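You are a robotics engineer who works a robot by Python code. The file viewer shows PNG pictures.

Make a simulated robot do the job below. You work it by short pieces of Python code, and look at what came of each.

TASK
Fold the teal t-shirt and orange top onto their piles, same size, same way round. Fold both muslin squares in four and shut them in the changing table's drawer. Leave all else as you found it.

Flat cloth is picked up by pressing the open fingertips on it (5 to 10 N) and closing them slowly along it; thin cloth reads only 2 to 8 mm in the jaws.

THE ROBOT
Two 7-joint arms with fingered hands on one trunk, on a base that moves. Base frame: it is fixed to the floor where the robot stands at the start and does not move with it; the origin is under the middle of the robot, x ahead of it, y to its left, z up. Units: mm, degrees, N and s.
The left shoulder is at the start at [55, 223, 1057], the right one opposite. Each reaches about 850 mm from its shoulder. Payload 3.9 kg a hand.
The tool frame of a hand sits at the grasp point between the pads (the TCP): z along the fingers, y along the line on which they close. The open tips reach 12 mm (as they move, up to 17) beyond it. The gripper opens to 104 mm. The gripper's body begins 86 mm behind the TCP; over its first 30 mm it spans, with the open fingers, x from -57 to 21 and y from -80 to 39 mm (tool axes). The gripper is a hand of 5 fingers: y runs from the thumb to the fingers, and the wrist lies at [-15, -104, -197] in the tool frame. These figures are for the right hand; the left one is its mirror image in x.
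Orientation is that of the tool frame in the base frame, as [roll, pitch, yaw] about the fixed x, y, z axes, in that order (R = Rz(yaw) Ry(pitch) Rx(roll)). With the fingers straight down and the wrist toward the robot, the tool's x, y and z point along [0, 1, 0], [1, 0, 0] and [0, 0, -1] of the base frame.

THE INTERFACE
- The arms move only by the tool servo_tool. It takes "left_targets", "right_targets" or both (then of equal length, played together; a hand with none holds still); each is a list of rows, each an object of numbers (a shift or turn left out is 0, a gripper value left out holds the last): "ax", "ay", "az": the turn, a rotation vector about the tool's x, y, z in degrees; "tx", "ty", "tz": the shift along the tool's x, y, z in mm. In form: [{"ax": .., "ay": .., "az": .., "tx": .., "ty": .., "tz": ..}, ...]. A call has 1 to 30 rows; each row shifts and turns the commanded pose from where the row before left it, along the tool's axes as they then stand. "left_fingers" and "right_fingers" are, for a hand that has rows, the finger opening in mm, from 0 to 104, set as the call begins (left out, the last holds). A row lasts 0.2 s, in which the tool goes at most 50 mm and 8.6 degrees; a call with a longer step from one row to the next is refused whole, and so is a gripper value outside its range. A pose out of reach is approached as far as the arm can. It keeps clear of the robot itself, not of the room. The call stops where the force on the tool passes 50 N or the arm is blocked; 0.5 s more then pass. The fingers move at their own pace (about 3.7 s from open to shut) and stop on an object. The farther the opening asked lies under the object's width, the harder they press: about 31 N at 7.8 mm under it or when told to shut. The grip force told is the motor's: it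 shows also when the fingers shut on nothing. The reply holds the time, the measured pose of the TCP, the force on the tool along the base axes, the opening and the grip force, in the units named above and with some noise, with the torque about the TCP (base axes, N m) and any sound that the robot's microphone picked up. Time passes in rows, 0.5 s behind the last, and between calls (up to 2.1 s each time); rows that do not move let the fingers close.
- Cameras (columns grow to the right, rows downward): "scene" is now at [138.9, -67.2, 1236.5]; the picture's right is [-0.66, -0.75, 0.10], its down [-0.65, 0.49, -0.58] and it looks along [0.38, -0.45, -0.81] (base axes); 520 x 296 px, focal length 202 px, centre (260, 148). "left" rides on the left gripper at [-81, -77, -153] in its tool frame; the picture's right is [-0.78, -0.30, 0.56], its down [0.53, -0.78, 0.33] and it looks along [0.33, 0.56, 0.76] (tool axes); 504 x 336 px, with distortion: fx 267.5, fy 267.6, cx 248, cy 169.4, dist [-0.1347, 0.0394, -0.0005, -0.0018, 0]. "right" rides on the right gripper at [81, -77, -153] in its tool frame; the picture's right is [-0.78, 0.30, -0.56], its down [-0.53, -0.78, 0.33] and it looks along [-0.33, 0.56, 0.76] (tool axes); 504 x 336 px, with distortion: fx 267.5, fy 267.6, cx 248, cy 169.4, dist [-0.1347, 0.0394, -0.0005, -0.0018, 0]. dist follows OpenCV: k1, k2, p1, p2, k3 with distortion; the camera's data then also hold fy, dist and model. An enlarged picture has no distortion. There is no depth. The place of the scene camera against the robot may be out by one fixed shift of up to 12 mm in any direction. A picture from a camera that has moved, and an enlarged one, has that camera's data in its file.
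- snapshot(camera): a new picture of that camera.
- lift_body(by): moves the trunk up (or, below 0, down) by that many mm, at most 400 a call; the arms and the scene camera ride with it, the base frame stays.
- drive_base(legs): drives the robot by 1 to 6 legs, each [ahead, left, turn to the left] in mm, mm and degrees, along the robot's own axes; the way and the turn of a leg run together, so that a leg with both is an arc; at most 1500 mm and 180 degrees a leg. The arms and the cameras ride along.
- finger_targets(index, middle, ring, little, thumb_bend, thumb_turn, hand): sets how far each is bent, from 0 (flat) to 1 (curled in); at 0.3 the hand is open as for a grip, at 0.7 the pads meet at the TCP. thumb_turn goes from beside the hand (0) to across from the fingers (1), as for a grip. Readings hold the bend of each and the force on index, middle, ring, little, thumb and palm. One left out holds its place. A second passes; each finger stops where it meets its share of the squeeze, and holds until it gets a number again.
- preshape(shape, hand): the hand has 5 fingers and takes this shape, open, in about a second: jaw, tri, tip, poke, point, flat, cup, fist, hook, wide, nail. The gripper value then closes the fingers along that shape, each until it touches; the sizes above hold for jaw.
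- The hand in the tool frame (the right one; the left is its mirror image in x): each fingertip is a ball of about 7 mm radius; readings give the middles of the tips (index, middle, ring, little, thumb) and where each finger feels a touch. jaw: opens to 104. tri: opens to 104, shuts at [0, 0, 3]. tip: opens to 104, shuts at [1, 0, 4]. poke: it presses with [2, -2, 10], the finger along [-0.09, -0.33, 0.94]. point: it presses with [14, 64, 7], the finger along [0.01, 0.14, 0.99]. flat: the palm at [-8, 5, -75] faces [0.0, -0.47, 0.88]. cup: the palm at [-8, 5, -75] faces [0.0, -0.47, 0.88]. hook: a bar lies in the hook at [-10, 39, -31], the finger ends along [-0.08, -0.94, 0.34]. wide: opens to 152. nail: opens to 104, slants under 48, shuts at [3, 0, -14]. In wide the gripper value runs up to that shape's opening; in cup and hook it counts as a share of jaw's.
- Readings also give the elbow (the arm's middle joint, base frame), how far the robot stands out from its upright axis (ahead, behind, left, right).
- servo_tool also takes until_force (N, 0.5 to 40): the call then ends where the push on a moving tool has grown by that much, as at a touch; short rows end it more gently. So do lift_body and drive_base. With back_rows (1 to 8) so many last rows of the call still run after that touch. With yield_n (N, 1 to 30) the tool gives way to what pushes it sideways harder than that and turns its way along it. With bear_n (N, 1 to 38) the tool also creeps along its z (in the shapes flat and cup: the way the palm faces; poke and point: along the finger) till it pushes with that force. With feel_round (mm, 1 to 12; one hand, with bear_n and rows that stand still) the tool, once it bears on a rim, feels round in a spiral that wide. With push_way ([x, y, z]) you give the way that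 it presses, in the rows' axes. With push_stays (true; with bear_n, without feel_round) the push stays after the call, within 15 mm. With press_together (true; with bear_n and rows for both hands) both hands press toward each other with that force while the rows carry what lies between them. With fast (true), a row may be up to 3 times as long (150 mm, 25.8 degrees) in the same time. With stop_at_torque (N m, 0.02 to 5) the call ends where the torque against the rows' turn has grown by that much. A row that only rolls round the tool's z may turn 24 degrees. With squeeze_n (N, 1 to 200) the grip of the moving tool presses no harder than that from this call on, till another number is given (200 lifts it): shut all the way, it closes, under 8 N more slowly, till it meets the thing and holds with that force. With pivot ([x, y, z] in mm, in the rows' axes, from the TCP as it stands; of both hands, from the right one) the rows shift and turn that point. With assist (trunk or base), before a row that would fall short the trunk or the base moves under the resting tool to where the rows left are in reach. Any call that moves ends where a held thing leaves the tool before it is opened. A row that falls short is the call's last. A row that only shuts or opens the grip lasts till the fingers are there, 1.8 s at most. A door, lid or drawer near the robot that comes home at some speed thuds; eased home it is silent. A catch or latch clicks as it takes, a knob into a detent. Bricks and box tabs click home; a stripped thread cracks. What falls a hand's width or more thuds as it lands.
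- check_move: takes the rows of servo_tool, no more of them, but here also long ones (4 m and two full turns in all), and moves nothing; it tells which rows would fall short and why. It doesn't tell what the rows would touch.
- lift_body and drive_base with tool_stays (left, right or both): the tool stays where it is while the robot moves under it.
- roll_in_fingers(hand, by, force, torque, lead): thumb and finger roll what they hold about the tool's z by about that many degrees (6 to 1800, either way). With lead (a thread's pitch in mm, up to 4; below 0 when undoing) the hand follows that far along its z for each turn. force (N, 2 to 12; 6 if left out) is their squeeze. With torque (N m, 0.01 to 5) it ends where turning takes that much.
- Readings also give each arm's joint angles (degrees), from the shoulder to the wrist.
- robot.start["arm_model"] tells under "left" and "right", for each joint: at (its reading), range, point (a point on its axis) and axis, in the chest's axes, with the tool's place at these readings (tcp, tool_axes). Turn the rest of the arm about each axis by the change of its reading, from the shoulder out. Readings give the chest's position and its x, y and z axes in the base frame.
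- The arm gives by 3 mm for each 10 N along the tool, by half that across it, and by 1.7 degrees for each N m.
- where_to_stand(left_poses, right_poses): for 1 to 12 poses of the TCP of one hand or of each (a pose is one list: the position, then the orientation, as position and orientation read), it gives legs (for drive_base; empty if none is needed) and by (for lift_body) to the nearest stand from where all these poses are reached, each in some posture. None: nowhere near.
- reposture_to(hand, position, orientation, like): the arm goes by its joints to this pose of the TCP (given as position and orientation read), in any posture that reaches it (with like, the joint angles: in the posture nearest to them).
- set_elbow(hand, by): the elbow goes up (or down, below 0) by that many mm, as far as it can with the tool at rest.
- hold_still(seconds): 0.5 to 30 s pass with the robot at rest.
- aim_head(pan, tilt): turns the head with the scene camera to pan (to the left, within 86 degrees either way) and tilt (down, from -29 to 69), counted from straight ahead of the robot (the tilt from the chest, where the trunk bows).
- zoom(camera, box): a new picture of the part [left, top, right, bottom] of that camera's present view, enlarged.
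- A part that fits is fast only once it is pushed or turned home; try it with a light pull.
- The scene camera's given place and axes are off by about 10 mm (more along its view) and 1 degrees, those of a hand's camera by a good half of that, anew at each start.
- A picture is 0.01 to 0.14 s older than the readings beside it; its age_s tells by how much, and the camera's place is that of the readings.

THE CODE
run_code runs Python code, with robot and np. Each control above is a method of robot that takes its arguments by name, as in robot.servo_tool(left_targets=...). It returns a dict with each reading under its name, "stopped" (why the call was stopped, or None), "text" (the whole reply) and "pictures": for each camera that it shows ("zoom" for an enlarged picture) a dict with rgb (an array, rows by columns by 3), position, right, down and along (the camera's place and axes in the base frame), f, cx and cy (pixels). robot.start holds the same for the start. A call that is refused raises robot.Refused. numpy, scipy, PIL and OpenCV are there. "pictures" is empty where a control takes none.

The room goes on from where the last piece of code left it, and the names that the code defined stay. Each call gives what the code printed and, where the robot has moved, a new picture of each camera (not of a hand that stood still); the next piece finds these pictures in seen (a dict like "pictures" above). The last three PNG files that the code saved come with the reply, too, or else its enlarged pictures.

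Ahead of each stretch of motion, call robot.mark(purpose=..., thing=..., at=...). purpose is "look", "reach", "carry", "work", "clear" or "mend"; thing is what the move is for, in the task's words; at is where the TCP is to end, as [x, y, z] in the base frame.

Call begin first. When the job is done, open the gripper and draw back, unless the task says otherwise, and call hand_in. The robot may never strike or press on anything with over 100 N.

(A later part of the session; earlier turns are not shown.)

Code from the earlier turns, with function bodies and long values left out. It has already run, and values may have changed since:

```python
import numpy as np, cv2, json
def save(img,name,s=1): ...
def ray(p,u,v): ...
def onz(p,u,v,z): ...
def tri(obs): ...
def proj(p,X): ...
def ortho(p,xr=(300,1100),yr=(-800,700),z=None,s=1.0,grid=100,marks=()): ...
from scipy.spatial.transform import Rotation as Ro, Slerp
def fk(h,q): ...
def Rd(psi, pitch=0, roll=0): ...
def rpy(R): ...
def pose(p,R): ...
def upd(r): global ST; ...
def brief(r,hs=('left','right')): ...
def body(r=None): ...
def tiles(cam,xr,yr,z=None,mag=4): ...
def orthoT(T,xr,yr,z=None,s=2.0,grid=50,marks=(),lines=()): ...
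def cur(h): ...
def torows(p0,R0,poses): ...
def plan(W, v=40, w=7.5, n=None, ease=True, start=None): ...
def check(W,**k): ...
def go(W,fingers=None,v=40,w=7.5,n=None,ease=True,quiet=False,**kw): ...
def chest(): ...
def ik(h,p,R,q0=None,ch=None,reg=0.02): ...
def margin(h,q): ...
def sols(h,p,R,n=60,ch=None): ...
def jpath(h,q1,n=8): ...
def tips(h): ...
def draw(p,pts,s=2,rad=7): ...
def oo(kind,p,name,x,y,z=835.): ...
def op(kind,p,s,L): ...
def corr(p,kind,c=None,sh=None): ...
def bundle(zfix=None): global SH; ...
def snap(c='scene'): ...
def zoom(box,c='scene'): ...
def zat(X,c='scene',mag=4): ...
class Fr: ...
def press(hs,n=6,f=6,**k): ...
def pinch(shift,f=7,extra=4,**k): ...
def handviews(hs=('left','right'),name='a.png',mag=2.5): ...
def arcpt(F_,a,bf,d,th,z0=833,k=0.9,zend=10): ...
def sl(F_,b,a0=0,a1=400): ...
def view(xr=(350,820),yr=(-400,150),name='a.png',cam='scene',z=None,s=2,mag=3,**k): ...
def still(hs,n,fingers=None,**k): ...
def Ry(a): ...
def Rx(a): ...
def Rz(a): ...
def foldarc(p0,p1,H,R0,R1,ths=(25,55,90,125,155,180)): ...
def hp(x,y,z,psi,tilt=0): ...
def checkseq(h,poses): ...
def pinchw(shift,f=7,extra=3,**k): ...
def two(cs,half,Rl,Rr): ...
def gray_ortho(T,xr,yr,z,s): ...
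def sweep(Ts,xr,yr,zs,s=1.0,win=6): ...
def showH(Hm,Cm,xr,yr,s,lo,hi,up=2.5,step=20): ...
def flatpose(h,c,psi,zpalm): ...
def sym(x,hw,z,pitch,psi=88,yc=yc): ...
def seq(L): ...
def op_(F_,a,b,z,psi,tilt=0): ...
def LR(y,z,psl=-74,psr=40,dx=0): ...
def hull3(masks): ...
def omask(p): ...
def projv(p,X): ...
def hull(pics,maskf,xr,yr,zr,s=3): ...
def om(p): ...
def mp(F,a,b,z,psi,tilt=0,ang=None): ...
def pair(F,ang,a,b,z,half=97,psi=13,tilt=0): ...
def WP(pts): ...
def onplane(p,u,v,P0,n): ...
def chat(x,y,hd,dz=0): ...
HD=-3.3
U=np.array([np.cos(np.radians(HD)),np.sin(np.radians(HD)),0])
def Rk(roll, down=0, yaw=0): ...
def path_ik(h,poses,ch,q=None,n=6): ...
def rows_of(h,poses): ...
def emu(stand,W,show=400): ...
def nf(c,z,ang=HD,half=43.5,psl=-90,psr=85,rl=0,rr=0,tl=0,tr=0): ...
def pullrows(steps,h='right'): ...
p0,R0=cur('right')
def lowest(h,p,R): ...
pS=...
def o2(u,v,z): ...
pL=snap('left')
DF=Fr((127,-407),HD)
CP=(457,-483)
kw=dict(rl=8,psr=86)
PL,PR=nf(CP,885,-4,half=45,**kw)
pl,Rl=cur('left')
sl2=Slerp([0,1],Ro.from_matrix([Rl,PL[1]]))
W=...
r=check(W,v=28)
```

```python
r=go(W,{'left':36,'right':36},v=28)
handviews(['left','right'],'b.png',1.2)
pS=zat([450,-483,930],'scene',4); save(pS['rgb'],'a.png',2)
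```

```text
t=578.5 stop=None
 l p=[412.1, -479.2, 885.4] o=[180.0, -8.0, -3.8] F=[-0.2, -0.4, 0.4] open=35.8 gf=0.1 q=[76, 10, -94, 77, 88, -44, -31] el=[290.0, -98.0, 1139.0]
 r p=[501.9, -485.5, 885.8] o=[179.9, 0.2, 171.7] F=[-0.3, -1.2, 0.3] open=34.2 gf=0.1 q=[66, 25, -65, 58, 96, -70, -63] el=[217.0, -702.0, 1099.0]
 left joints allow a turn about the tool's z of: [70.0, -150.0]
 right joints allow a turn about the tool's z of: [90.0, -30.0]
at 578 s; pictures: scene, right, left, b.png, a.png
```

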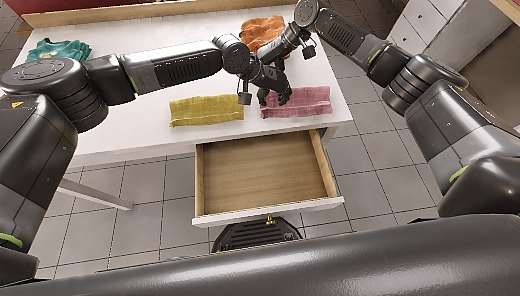

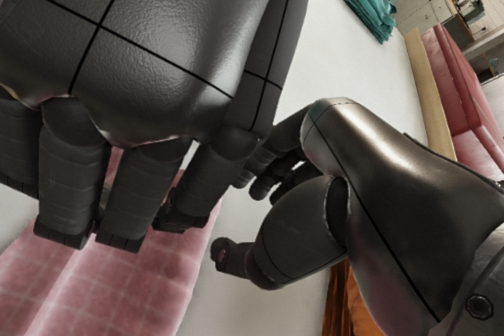

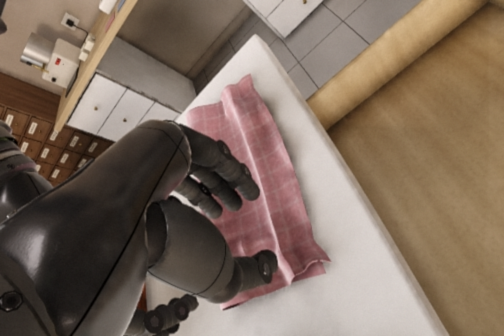

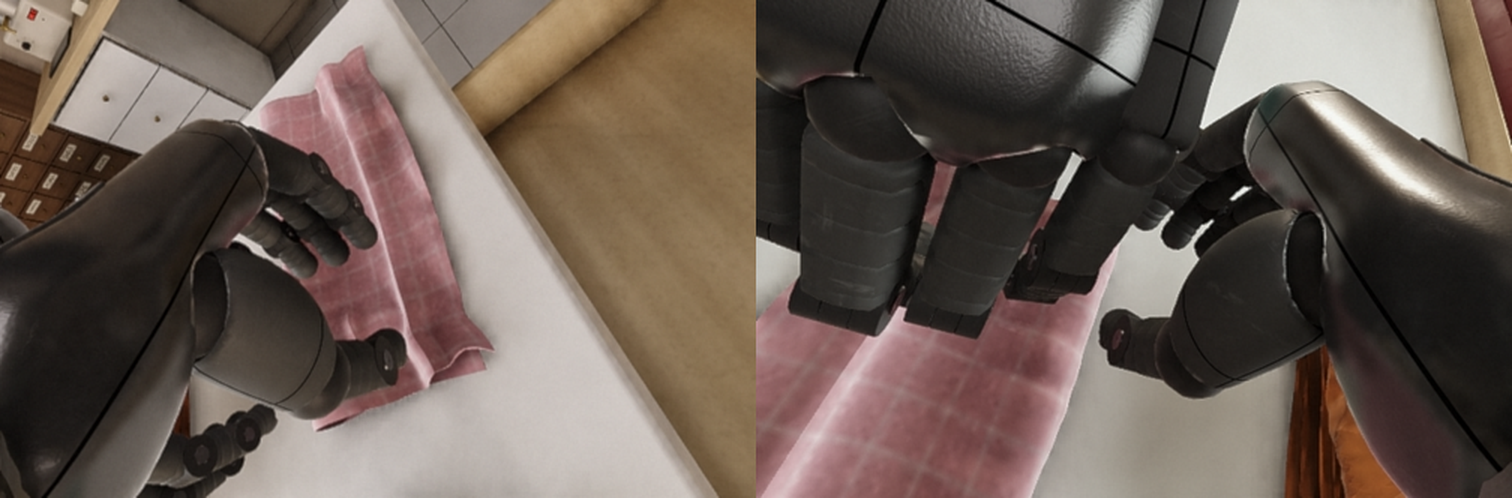

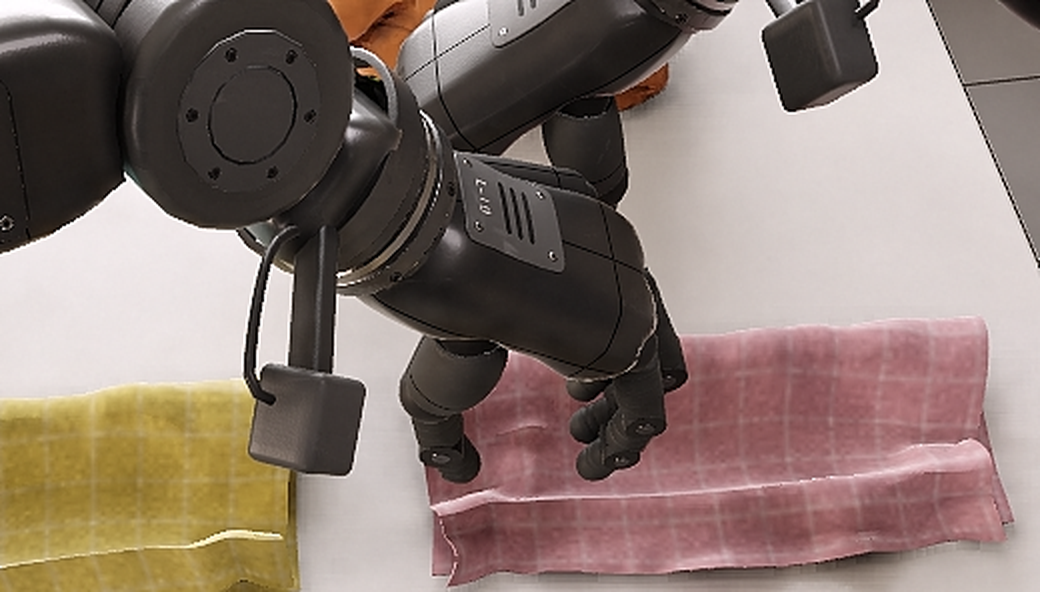

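```python
W=WP([nf(CP,860,-4,half=43.5,**kw),nf(CP,842,-4,half=43.5,**kw)])
r=go(W,v=18,quiet=True)
r=press(['left','right'],n=6,f=9)
handviews(['left','right'],'b.png',2.0)
```

```text
t=581.4 stop=None
 l p=[415.0, -481.4, 833.5] o=[179.4, -8.0, -4.3] F=[-1.9, -0.2, 9.7] open=35.1 gf=0.2 q=[70, 8, -94, 69, 89, -41, -38] el=[279.0, -111.0, 1104.0]
 r p=[500.3, -486.0, 832.1] o=[-179.7, -0.2, 172.2] F=[-1.1, -2.4, 9.6] open=37.1 gf=0.1 q=[62, 21, -65, 50, 95, -68, -70] el=[216.0, -681.0, 1078.0]
 left_mean force: [-0.86, -0.68, 5.3]
 right_mean force: [-0.51, -1.65, 5.19]
 left joints allow a turn about the tool's z of: [50.0, -10.0]
 right joints allow a turn about the tool's z of: [90.0, -20.0]
   left [0.0, 0.0, 0.0, 0.0, 0.1, 0.0] [[-5.2, 24.7, 3.6], [11.3, 24.8, 3.6], [27.1, 27.1, -0.8], [43.1, 28.0, -12.7], [-0.3, -25.3, 3.0]]
   right [0.1, 0.0, 0.0, 0.0, 0.0, 0.1] [[6.5, 24.4, 2.4], [-10.8, 24.0, 3.1], [-28.5, 26.4, 0.6], [-43.0, 27.2, -12.2], [-0.4, -26.3, 3.1]]
at 581 s; pictures: scene, right, left, b.png
```

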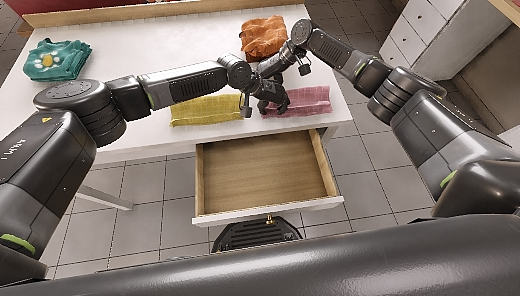

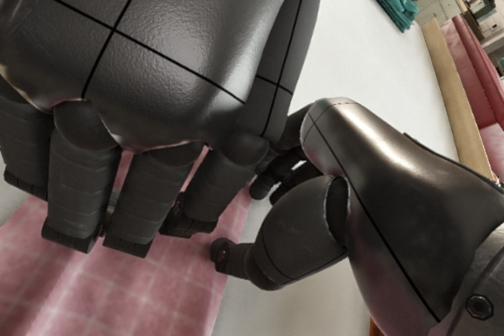

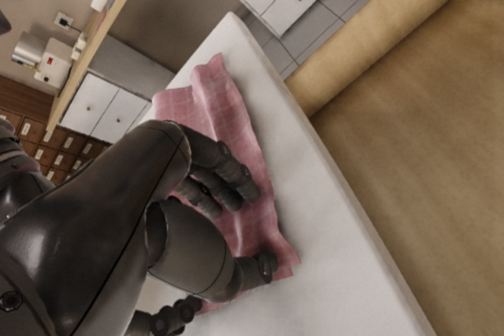

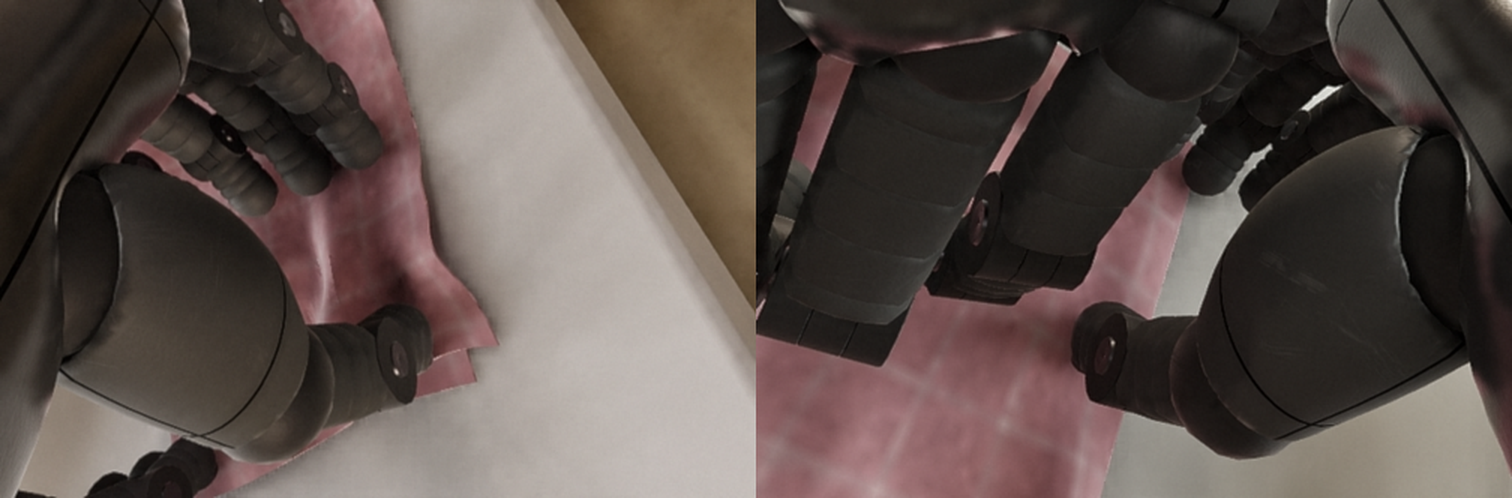

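```python
r=pinchw({'left':[1,0],'right':[-1,0]},f=9)
robot.mark(purpose='carry',thing='pink muslin square',at=[228,-470,712])
W=WP([nf((457.5,-484),846,-4,half=41.5,**kw),nf((457,-488),872,-4,half=41.5,**kw)])
r=go(W,v=9)
print(r['left_fingertips'],r['right_fingertips'])
handviews(['left','right'],'b.png',1.8)
pS=zat([440,-520,850],'scene',4); save(pS['rgb'],'a.png',2)
```

```text
t=585.4 stop=None
 l p=[417.1, -481.1, 834.8] o=[179.7, -8.2, -4.2] F=[0.5, -0.2, 9.3] open=0.0 gf=30.7 q=[70, 8, -94, 69, 88, -41, -38] el=[280.0, -111.0, 1106.0]
 r p=[500.3, -484.8, 833.1] o=[179.9, 0.0, 172.1] F=[0.0, -0.7, 9.9] open=0.0 gf=31.2 q=[62, 21, -64, 51, 95, -67, -70] el=[215.0, -683.0, 1077.0]
 left_mean force: [0.46, -0.05, 9.46]
 right_mean force: [-0.03, -0.69, 8.65]
 left joints allow a turn about the tool's z of: [50.0, -10.0]
 right joints allow a turn about the tool's z of: [90.0, -20.0]
   left [0.1, 0.0, 0.1, 0.1, 0.0, 0.0] [[-6.7, 6.7, 5.1], [13.7, 4.3, 3.4], [27.0, -1.3, 0.5], [42.1, 0.6, -12.8], [2.1, -4.3, 0.9]]
   right [0.0, 0.1, 0.0, 0.0, 0.0, 0.1] [[6.7, 4.2, 3.8], [-5.6, 4.5, 4.6], [-26.8, 0.8, -0.2], [-42.8, 2.0, -11.9], [1.3, -8.7, 3.3]]
t=587.0 stop=None
 l p=[415.1, -484.2, 867.4] o=[-179.6, -8.1, -3.9] F=[0.4, -0.9, 0.8] open=0.0 gf=31.3 q=[74, 9, -93, 73, 87, -44, -32] el=[286.0, -107.0, 1124.0]
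 r p=[497.6, -492.1, 866.7] o=[-179.9, -0.1, 172.1] F=[-1.3, -0.4, -0.3] open=0.0 gf=31.2 q=[63, 25, -64, 57, 95, -70, -65] el=[213.0, -700.0, 1088.0]
 left joints allow a turn about the tool's z of: [60.0, -140.0]
 right joints allow a turn about the tool's z of: [90.0, -30.0]
[[-6.7, 6.7, 5.1], [9.5, 6.2, 4.9], [27.0, -1.3, 0.5], [42.1, 0.6, -12.8], [0.8, -3.5, 1.8]] [[7.1, 5.5, 4.6], [-5.6, 4.5, 4.6], [-26.8, 0.8, -0.2], [-42.8, 2.0, -11.9], [1.3, -8.7, 3.3]]
at 587 s; pictures: scene, right, left, b.png, a.png
```

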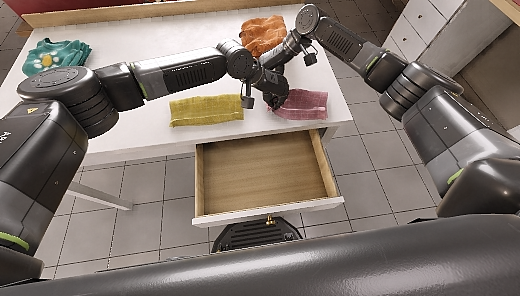

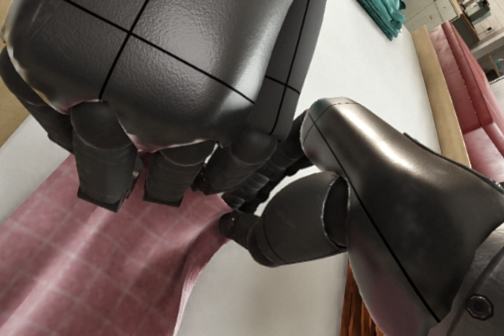

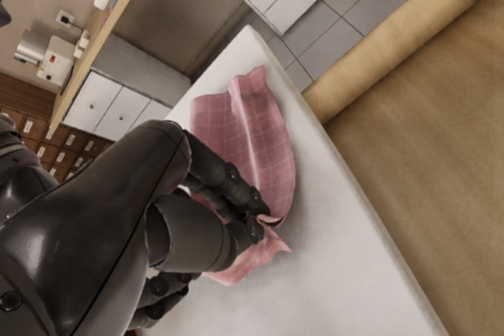

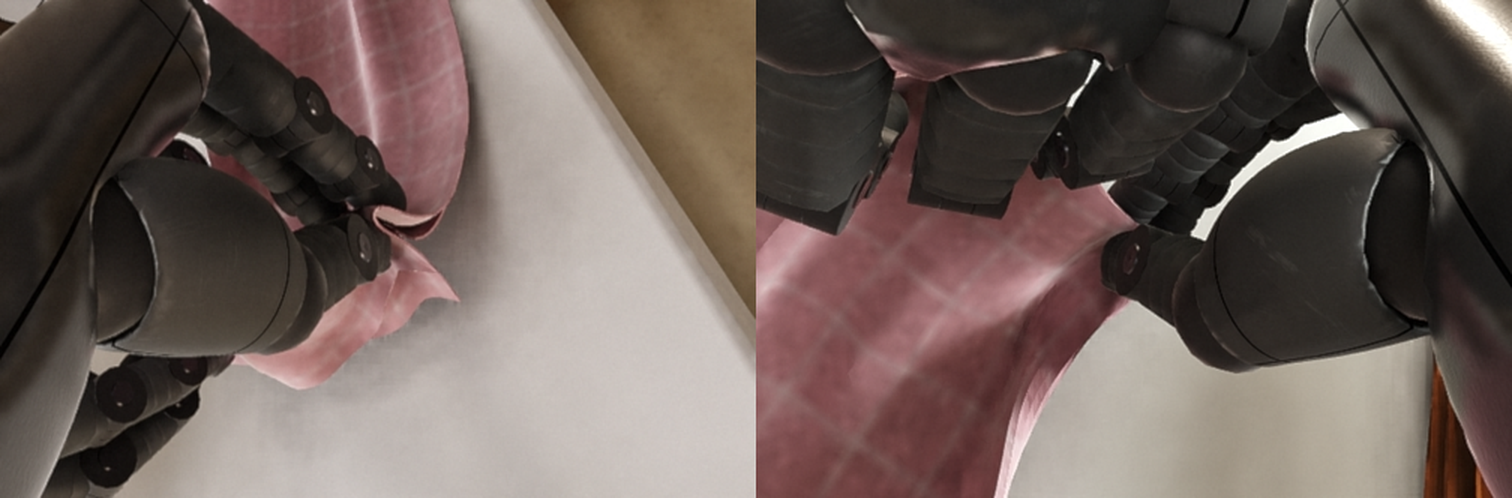

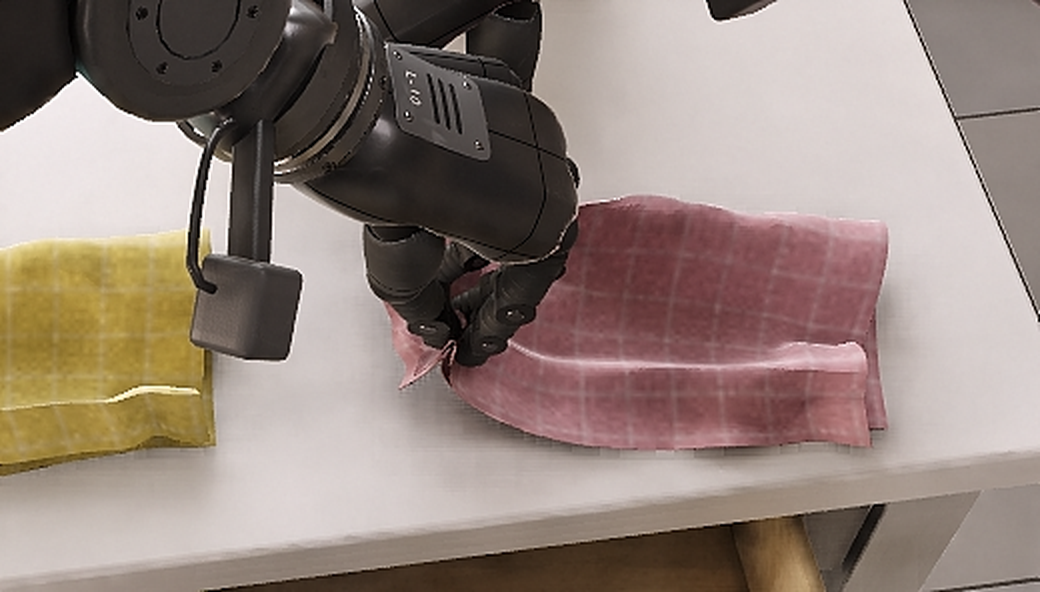

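```python
kw=dict(rl=8,psr=86,half=41.5)
W=WP([nf((456,-500),940,-4,**kw),nf((452,-505),1010,-4,**kw),nf((440,-500),1066,-4,**kw)])
r=check(W,v=20); print(r['text'][:100])
if 'every row' in r['text']:
    r=go(W,v=20)
    pS=zat([440,-500,950],'scene',2.8); save(pS['rgb'],'a.png',2)
```

```text
13 rows: every row is in reach
left fingertips at the last pose, as now bent (base frame): [[392.0, -504.0, 1060.0], [409.0, -504.0, 1061.0], [425.0, -498.0, 1069.0], [439.0, -501.0, 1083.0], [400.0, -494.0, 1064.0]]
right fingertips at the last pose, as now bent (base frame): [[475.0, -496.0, 1061.0], [488.0, -498.0, 1060.0], [509.0, -506.0, 1065.0], [524.0, -506.0, 1077.0], [479.0, -511.0, 1062.0]]
every row is in reach
left fingertips at the last pose, as now bent (base frame): [[392.0, -504.0, 1
t=590.1 stop=None
 l p=[399.2, -496.5, 1065.7] o=[-179.9, -8.0, -3.8] F=[0.2, -0.9, 0.6] open=0.0 gf=31.0 q=[92, 10, -84, 82, 95, -59, -21] el=[300.0, -103.0, 1230.0]
 r p=[481.3, -502.9, 1065.4] o=[-179.9, -0.2, 172.1] F=[-0.7, -0.6, -0.2] open=0.0 gf=30.6 q=[79, 31, -59, 70, 100, -85, -48] el=[221.0, -734.0, 1171.0]
 left joints allow a turn about the tool's z of: [70.0, -150.0]
 right joints allow a turn about the tool's z of: [90.0, -50.0]
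at 590 s; pictures: scene, right, left, a.png
```

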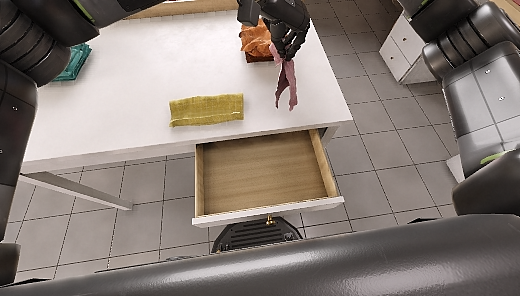

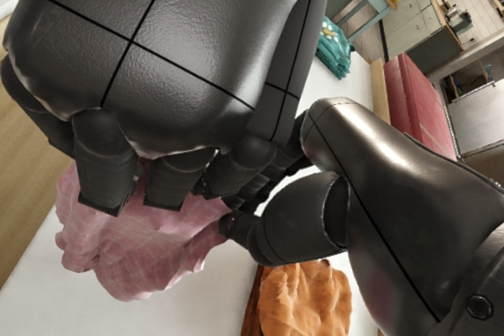

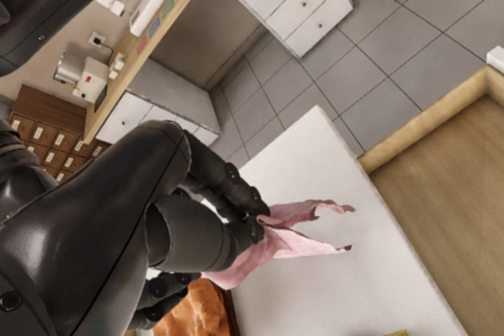

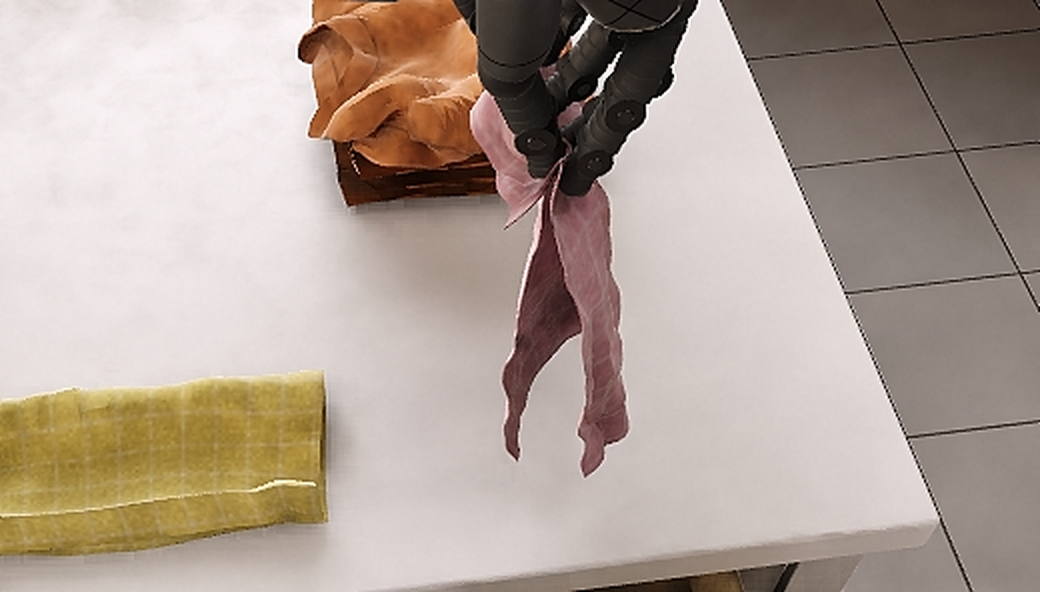

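```python
pL=snap('left'); pR=snap('right')
print(tri([(pS,258.5,230),(pL,351,249)]))
print(tri([(pS,293,238),(pL,355,209)]))
print('tail',tri([(pS,253,114),(pL,289,228)]))
pRz=zoom([40,160,240,320],'right'); save(pRz['rgb'],'a.png',2)
for z in (850,860,870): print(z,[np.round(onz(pR,u,v,z)) for u,v in [(122,299),(66,268),(56,238)]], np.round(onz(pS,290,166,z)))
```

```text
(array([ 413.7, -497.4,  847.8]), [1.6, 1.6])
(array([ 373.8, -526.9,  877.6]), [0.7, 0.7])
tail (array([ 374.7, -475.1, 1059.6]), [5.8, 5.8])
850 [array([ 468., -572.,  850.]), array([ 397., -556.,  850.]), array([ 374., -529.,  850.])] [ 500. -560.  850.]
860 [array([ 466., -572.,  860.]), array([ 397., -556.,  860.]), array([ 375., -530.,  860.])] [ 491. -557.  860.]
870 [array([ 464., -571.,  870.]), array([ 397., -556.,  870.]), array([ 375., -531.,  870.])] [ 482. -553.  870.]
at 591 s; pictures: a.png
```

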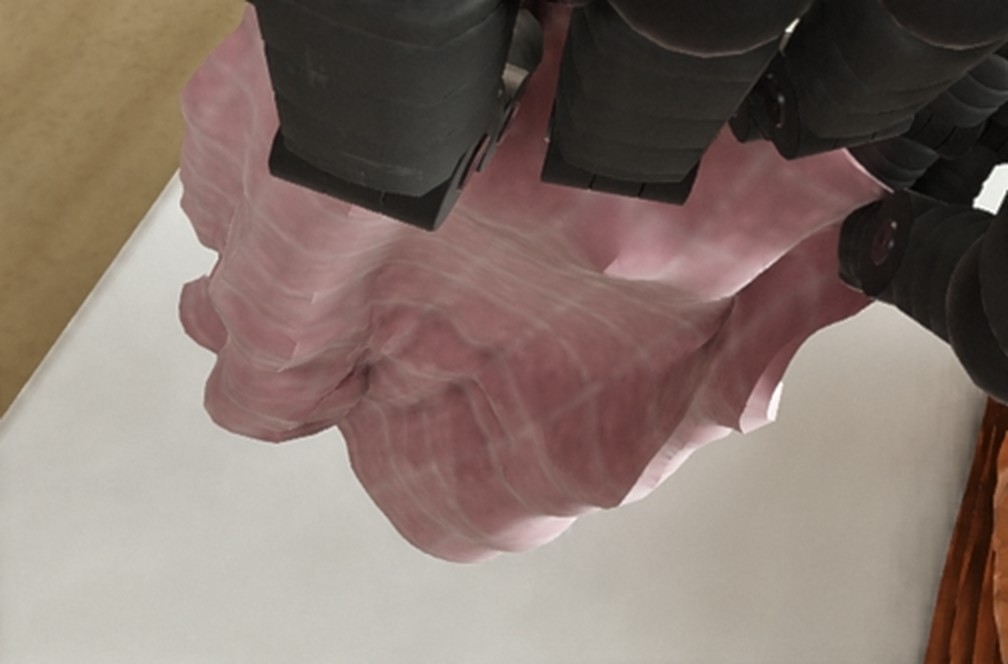

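```python
def dp(a,b,z,**k):
    k2=dict(kw); k2.update(k); return nf(DF(a,b,z)[:2],z,HD,**k2)
W=WP([nf((350,-470),1066,-4,**kw),dp(125,0,1050),dp(106,55,985),dp(105,75,940)])
r=check(W,v=26); print(r['text'][:200])
W2=WP([dp(105,68,920),dp(105,35,885),dp(105,-10,850),dp(105,-70,820),dp(105,-130,802),dp(105,-165,797)])
if 'every row' in r['text']:
    r=go(W,v=26)
    pS=zat(DF(105,40,780),'scene',2.8); save(pS['rgb'],'a.png',2)
    r=check(W2,v=14); print(r['text'][:200])
```

```text
16 rows: every row is in reach
left fingertips at the last pose, as now bent (base frame): [[188.0, -342.0, 934.0], [205.0, -343.0, 936.0], [221.0, -336.0, 944.0], [235.0, -339.0, 958.0], [196.0, -333.0, 938.0]]
right fingertips at the last pose, as now bent (base frame): [[273.0, -334.0, 935.0], [285.0, -335.0, 934.0], [307.0, -343.0, 939.0], [322.0, -343.0, 951.0], [277.0, -348.0, 936.0]]
every row is in reach
left fingertips at the last pose, as now bent (base frame): [[188.0, -342.0, 934.0], [205.0, -343.0, 936.0], [221.0, -336.0, 944.0], [235.0, -339.0, 958.0], [196.0, -333.0, 938.0
t=595.6 stop=None
 l p=[194.2, -335.9, 939.9] o=[179.5, -7.6, -3.7] F=[0.5, -0.6, 0.6] open=0.0 gf=30.9 q=[81, 41, -101, 139, 56, -49, 13] el=[239.0, 67.0, 1172.0]
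 r p=[278.4, -338.4, 938.9] o=[-179.8, 0.3, 172.5] F=[-1.8, -1.0, -0.5] open=0.0 gf=30.8 q=[61, 31, -73, 117, 71, -65, -6] el=[193.0, -729.0, 1083.0]
 left joints allow a turn about the tool's z of: [80.0, -10.0]
 right joints allow a turn about the tool's z of: [90.0, -180.0]
25 rows: every row is in reach
left fingertips at the last pose, as now bent (base frame): [[175.0, -582.0, 790.0], [192.0, -581.0, 792.0], [209.0, -575.0, 800.0], [223.0, -578.0, 814.0], [183.0, -572.0, 794.0]]
right fingertips at the last pose, as now bent (base frame): [[258.0, -575.0, 793.0], [271.0, -577.0, 791.0], [292.0, -585.0, 796.0], [307.0, -585.0, 808.0], [262.0, -590.0, 793.0]]
every row is in reach
left fingertips at the last pose, as now bent (base frame): [[175.0, -582.0, 790.0], [192.0, -581.0, 792.0], [209.0, -575.0, 800.0], [223.0, -578.0, 814.0], [183.0, -572.0, 794.0
at 596 s; pictures: scene, right, left, a.png
```

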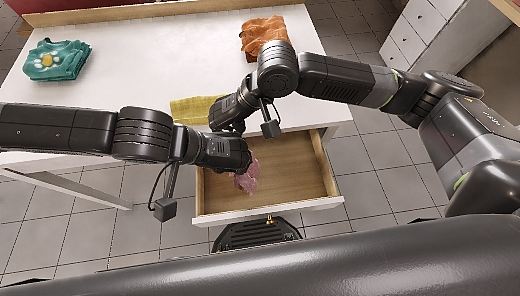

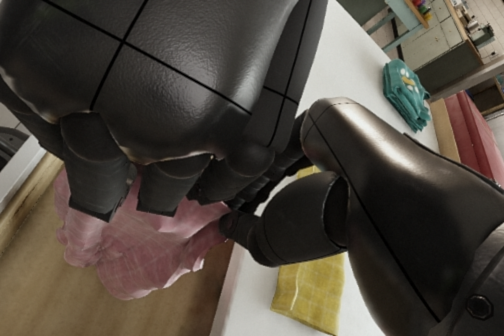

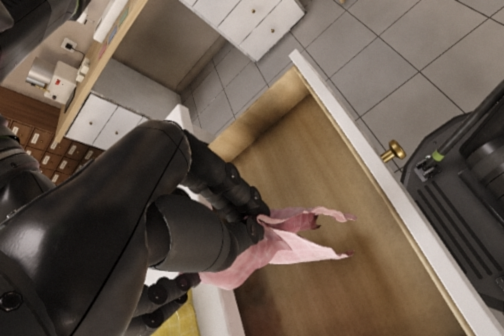

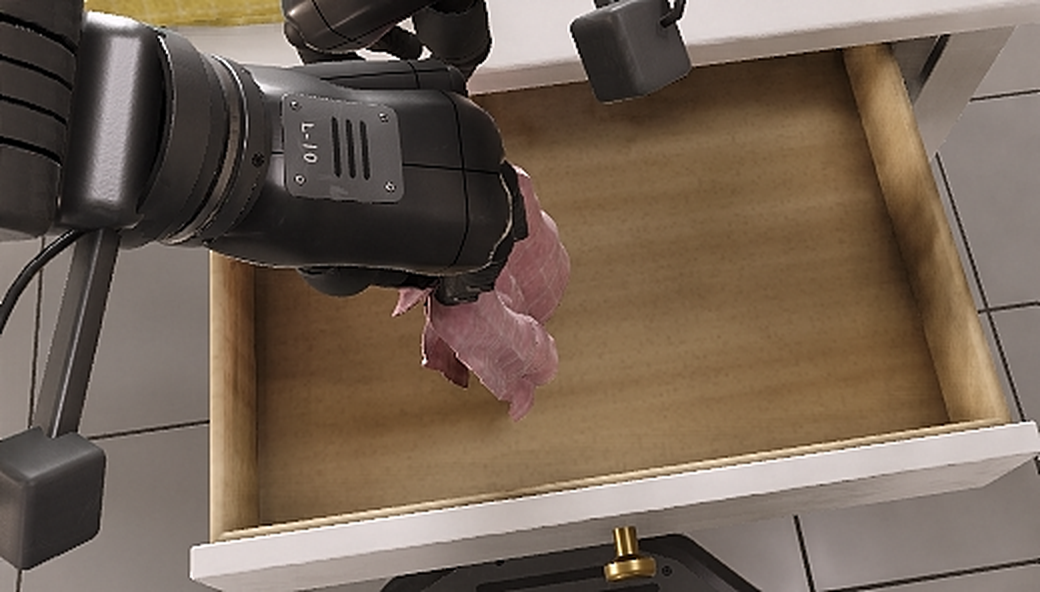

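```python
pL=snap('left'); pLz=zoom([210,40,370,180],'left'); save(pLz['rgb'],'b.png',2)
for z in (690,695,700,705,710):
    a=[DF.inv(onz(pS,u/2,v/2,z)) for u,v in [(845,55),(950,423)]]
    b=[DF.inv(onz(pL,u,v,z)) for u,v in [(234,160),(310,93)]]
    print(z,np.round(a),np.round(b))
```

```text
690 [[ 284. -212.]
 [  18. -210.]] [[ 228. -213.]
 [  13. -214.]]
695 [[ 281. -210.]
 [  17. -208.]] [[ 225. -208.]
 [  12. -210.]]
700 [[ 278. -209.]
 [  16. -206.]] [[ 222. -203.]
 [  12. -205.]]
705 [[ 275. -207.]
 [  15. -204.]] [[ 218. -199.]
 [  11. -200.]]
710 [[ 272. -205.]
 [  14. -203.]] [[ 215. -194.]
 [  10. -196.]]
at 596 s; pictures: b.png
```

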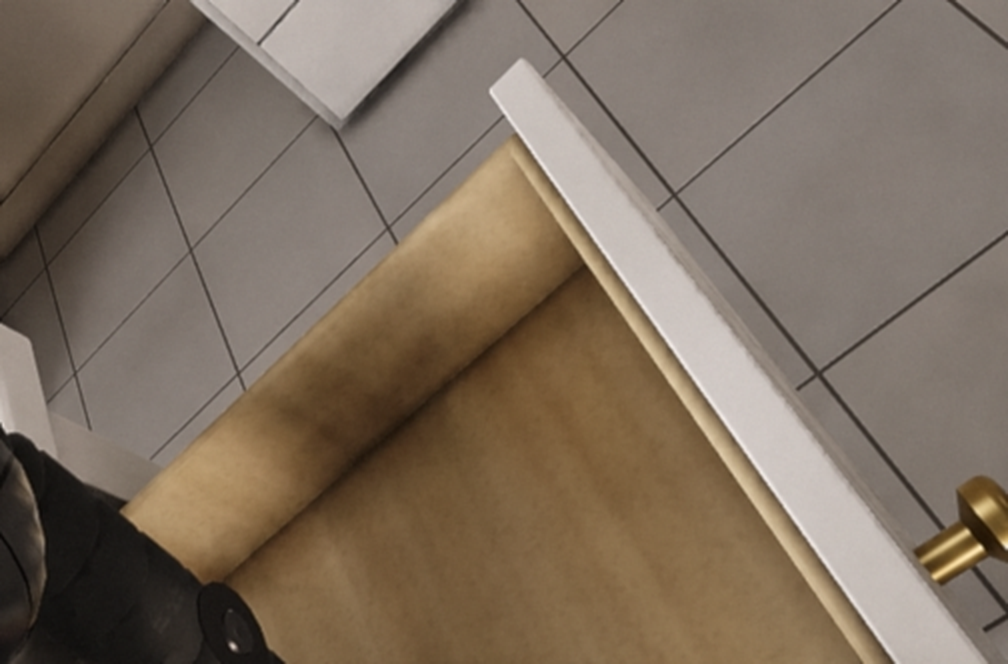

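```python
robot.mark(purpose='work',thing='pink muslin square',at=[228,-460,712])
W2=WP([dp(105,68,917),dp(105,35,882),dp(105,-10,846),dp(105,-70,815),dp(105,-130,797),dp(105,-165,792)])
r=go(W2,v=14)
pS=zat(DF(105,-80,720),'scene',3.2); save(pS['rgb'],'a.png',2)
view((110,360),(-640,-320),name='b.png',cam='scene',z=698,s=2.8,mag=4)
```

```text
t=602.1 stop=None
 l p=[182.3, -574.5, 791.2] o=[-179.6, -8.2, -3.5] F=[0.1, -0.6, 0.6] open=0.0 gf=31.0 q=[55, -3, -100, 92, 37, -51, 14] el=[231.0, -173.0, 1025.0]
 r p=[263.5, -581.4, 791.6] o=[179.9, -0.3, 172.5] F=[-0.9, -0.8, -0.5] open=0.0 gf=31.3 q=[42, 64, -73, 106, 96, -46, -60] el=[40.0, -854.0, 1102.0]
 left joints allow a turn about the tool's z of: [70.0, -60.0]
 right joints allow a turn about the tool's z of: [90.0, -180.0]
at 602 s; pictures: scene, right, left, a.png, b.png
```

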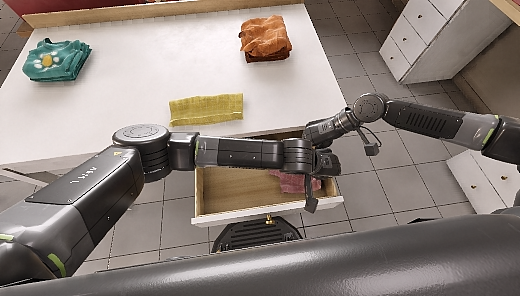

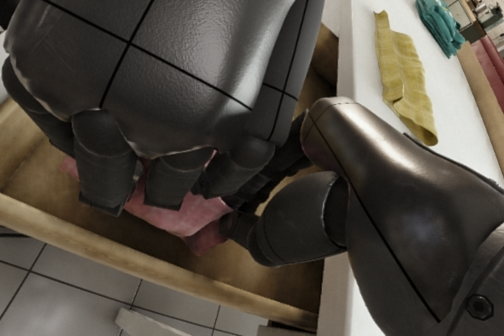

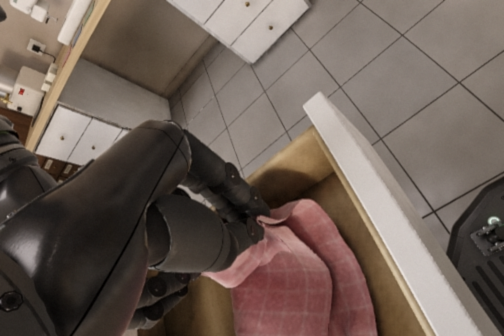

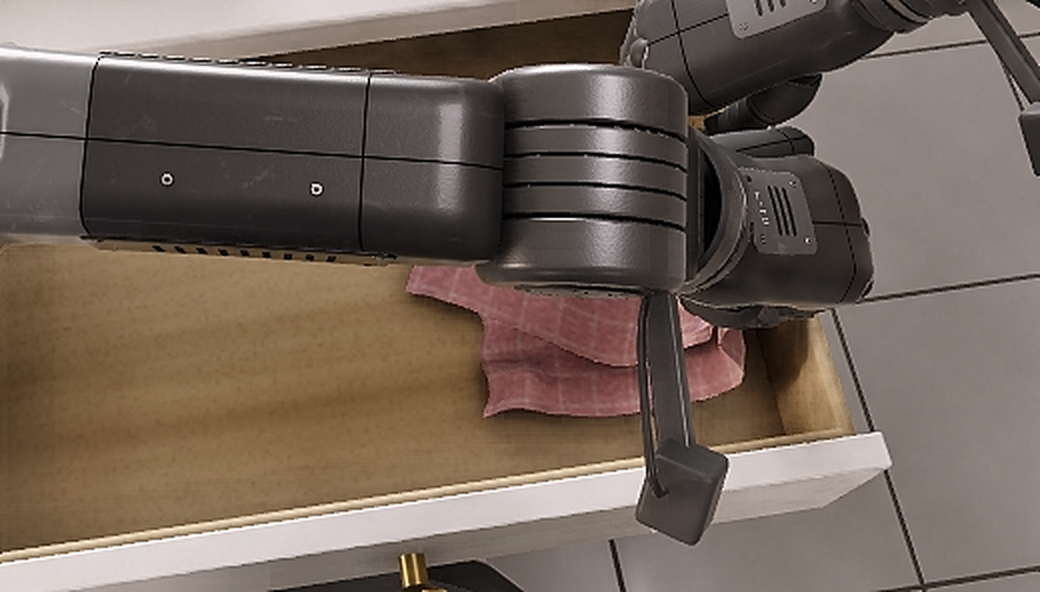

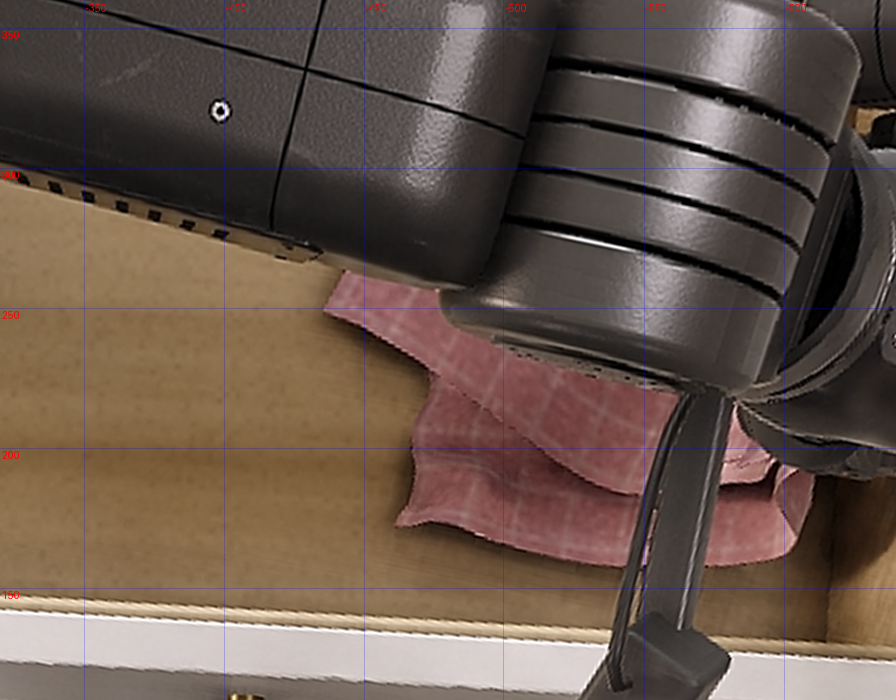

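```python
robot.mark(purpose='mend',thing='pink muslin square',at=[238,-318,708])
W=WP([dp(105,-120,796,tl=-3,tr=3),dp(105,-50,788,tl=-7,tr=7),dp(105,20,770,tl=-11,tr=11),dp(105,80,750,tl=-14,tr=14),dp(105,106,736,tl=-14,tr=14),dp(105,102,724,tl=-8,tr=8),dp(105,94,715)])
r=check(W,v=16); print(r['text'][:200])
if 'every row' in r['text']:
    r=go(W,v=16)
    r=press(['left'],n=8,f=4)
    handviews(['left'],'b.png',1.8)
    pS=zat(DF(105,30,720),'scene',3); save(pS['rgb'],'a.png',2)
```

```text
24 rows: every row is in reach
left fingertips at the last pose, as now bent (base frame): [[188.0, -324.0, 709.0], [205.0, -324.0, 710.0], [221.0, -318.0, 718.0], [235.0, -320.0, 732.0], [196.0, -314.0, 713.0]]
right fingertips at the last pose, as now bent (base frame): [[273.0, -315.0, 711.0], [285.0, -317.0, 710.0], [307.0, -325.0, 715.0], [322.0, -325.0, 727.0], [277.0, -330.0, 712.0]]
every row is in reach
left fingertips at the last pose, as now bent (base frame): [[188.0, -324.0, 709.0], [205.0, -324.0, 710.0], [221.0, -318.0, 718.0], [235.0, -320.0, 732.0], [196.0, -314.0, 713.0
t=608.1 stop=None
 l p=[194.4, -316.0, 715.1] o=[179.8, -8.2, -2.9] F=[1.7, -0.5, 3.0] open=0.0 gf=31.3 q=[48, 40, -104, 112, 31, -31, 1] el=[173.0, 66.0, 1037.0]
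 r p=[278.9, -321.1, 715.1] o=[180.0, 0.2, 172.9] F=[-2.1, -0.1, 0.1] open=0.0 gf=31.2 q=[42, 23, -82, 90, 60, -43, -26] el=[144.0, -687.0, 990.0]
 left joints allow a turn about the tool's z of: [30.0, -100.0]
 right joints allow a turn about the tool's z of: [90.0, -160.0]
t=610.0 stop=None
 l p=[194.6, -316.1, 714.6] o=[179.7, -8.2, -2.9] F=[0.8, -0.5, 3.8] open=0.0 gf=30.9 q=[48, 40, -104, 112, 31, -31, 0] el=[173.0, 65.0, 1037.0]
 left_mean force: [1.14, -0.47, 3.8]
 right_mean force: [-1.45, -0.36, 0.07]
 left joints allow a turn about the tool's z of: [30.0, -100.0]
   left [0.1, 0.0, 0.0, 0.0, 0.1, 0.1] [[-6.7, 6.7, 5.1], [9.5, 6.2, 4.9], [27.0, -1.3, 0.5], [42.1, 0.6, -12.8], [0.8, -3.5, 1.8]]
at 610 s; pictures: scene, right, left, b.png, a.png
```

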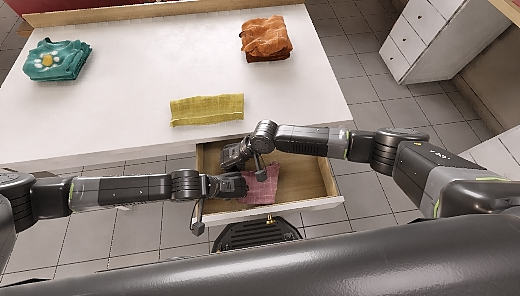

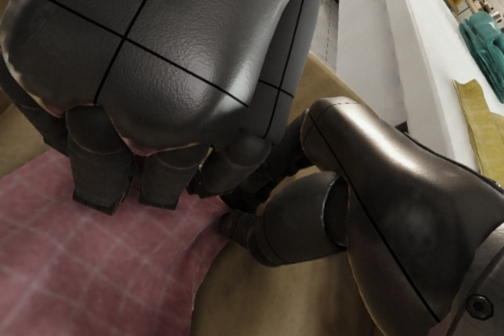

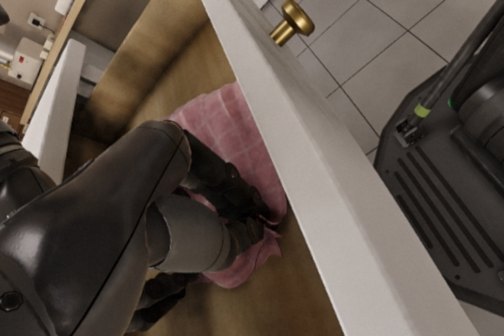

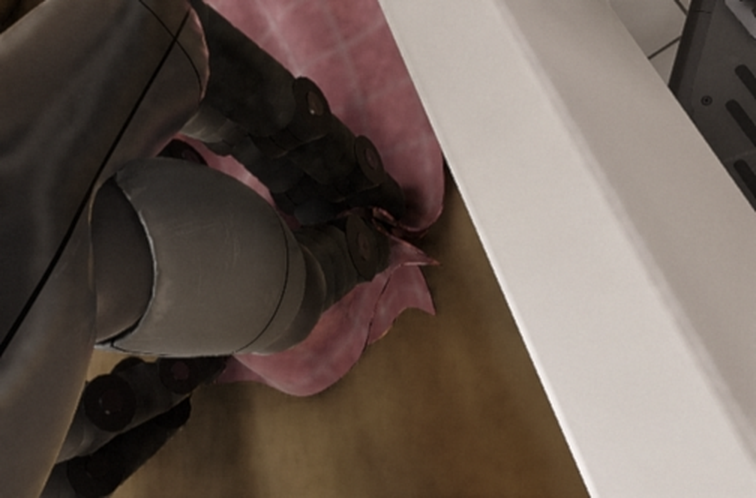

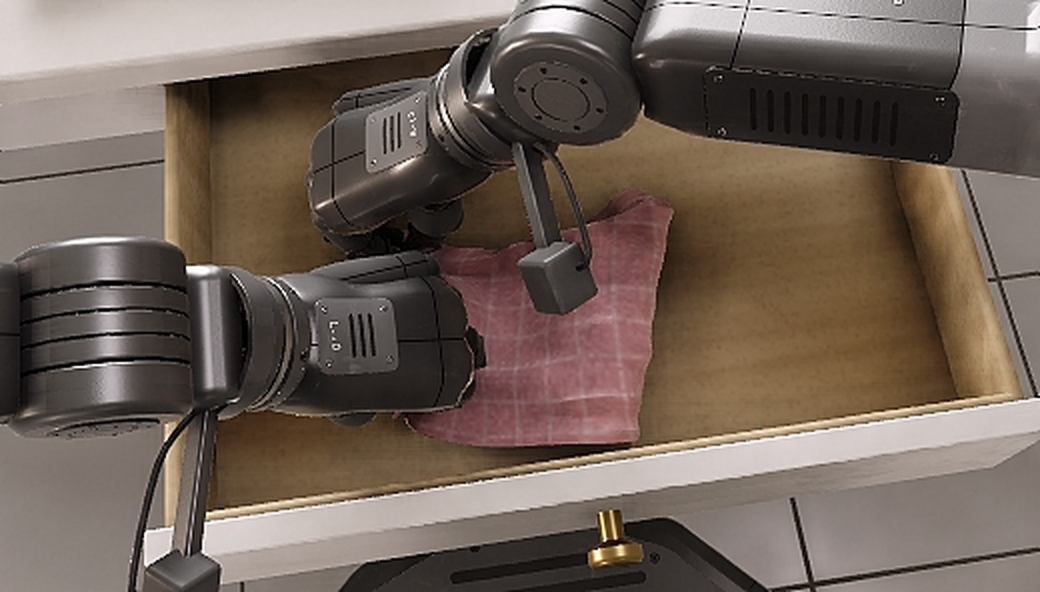

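```python
rows=[{'ty':0.0},{'ty':2.0},{'ty':3.0},{'ty':3.0},{'ty':3.0},{'ty':2.0},{},{},{}]
r=robot.servo_tool(left_targets=rows,left_fingers=20,bear_n=4.5); upd(r); brief(r,('left',)); print(r['left_fingertips'])
handviews(['left'],'a.png',2.2)
```

```text
t=612.5 stop=None
 l p=[194.3, -328.7, 711.3] o=[179.8, -8.1, -3.0] F=[0.0, 0.3, 4.4] open=15.3 gf=1.0 q=[47, 38, -104, 110, 31, -32, 1] el=[176.0, 54.0, 1029.0]
 left_mean force: [-0.08, 0.33, 4.68]
 right_mean force: [-0.44, -0.78, -0.11]
 left joints allow a turn about the tool's z of: [30.0, -90.0]
[[-6.1, 13.2, 1.8], [10.9, 15.7, 3.9], [27.1, 11.6, 0.4], [42.5, 11.9, -11.9], [0.4, -11.7, 1.8]]
at 613 s; pictures: scene, left, a.png
```

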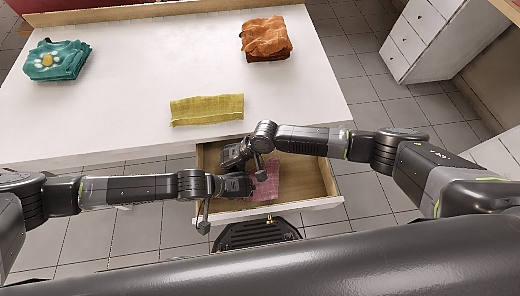

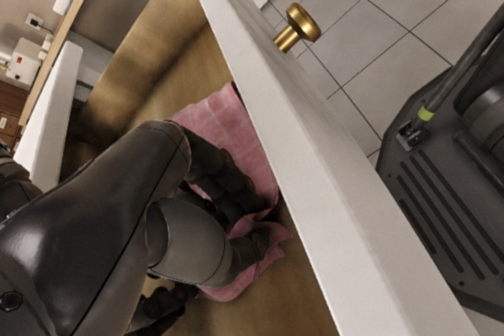

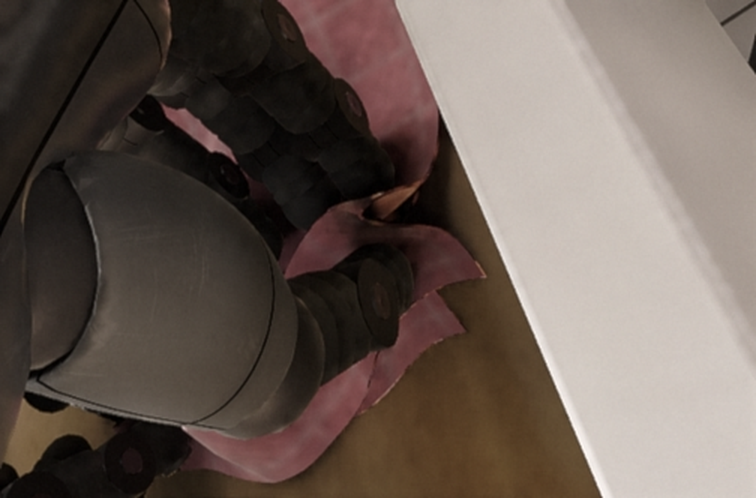

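```python
rows=[{'ty':2.5},{'ty':2.5},{'ty':2.0},{},{},{},{}]
r=robot.servo_tool(left_targets=rows,left_fingers=0,bear_n=8); upd(r); brief(r,('left',)); print(r['left_fingertips'])
pl,Rl=cur('left'); pr,Rr=cur('right')
a_=dp(105,86,740)
W={'left':[(pl+[0,3,12],Rl),a_[0]],'right':[(pr+[0,-2,10],Rr),a_[1]]}
r=go(W,v=9)
handviews(['left'],'a.png',2.0)
```

```text
t=614.5 stop=None
 l p=[194.7, -336.9, 712.1] o=[179.6, -8.1, -2.8] F=[-0.4, 0.9, 9.5] open=5.1 gf=30.7 q=[47, 36, -103, 110, 31, -33, 1] el=[178.0, 48.0, 1026.0]
 left_mean force: [0.93, 0.73, 8.8]
 right_mean force: [-1.59, -1.09, -0.1]
 left joints allow a turn about the tool's z of: [30.0, -90.0]
[[-8.0, 10.7, 3.5], [11.8, 7.8, 3.2], [27.0, 7.4, 0.0], [42.9, 9.6, -11.9], [-0.8, 1.4, -0.5]]
t=616.0 stop=None
 l p=[194.8, -324.1, 736.1] o=[-179.6, -7.7, -3.6] F=[2.4, -1.0, 0.7] open=3.5 gf=30.8 q=[50, 39, -104, 115, 34, -35, 1] el=[182.0, 62.0, 1043.0]
 r p=[279.5, -329.1, 740.0] o=[179.9, 0.2, 172.4] F=[-2.7, -0.2, -0.4] open=0.0 gf=31.2 q=[43, 26, -81, 95, 60, -46, -23] el=[145.0, -700.0, 999.0]
 left joints allow a turn about the tool's z of: [80.0, -100.0]
 right joints allow a turn about the tool's z of: [90.0, -170.0]
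at 616 s; pictures: scene, right, left, a.png
```

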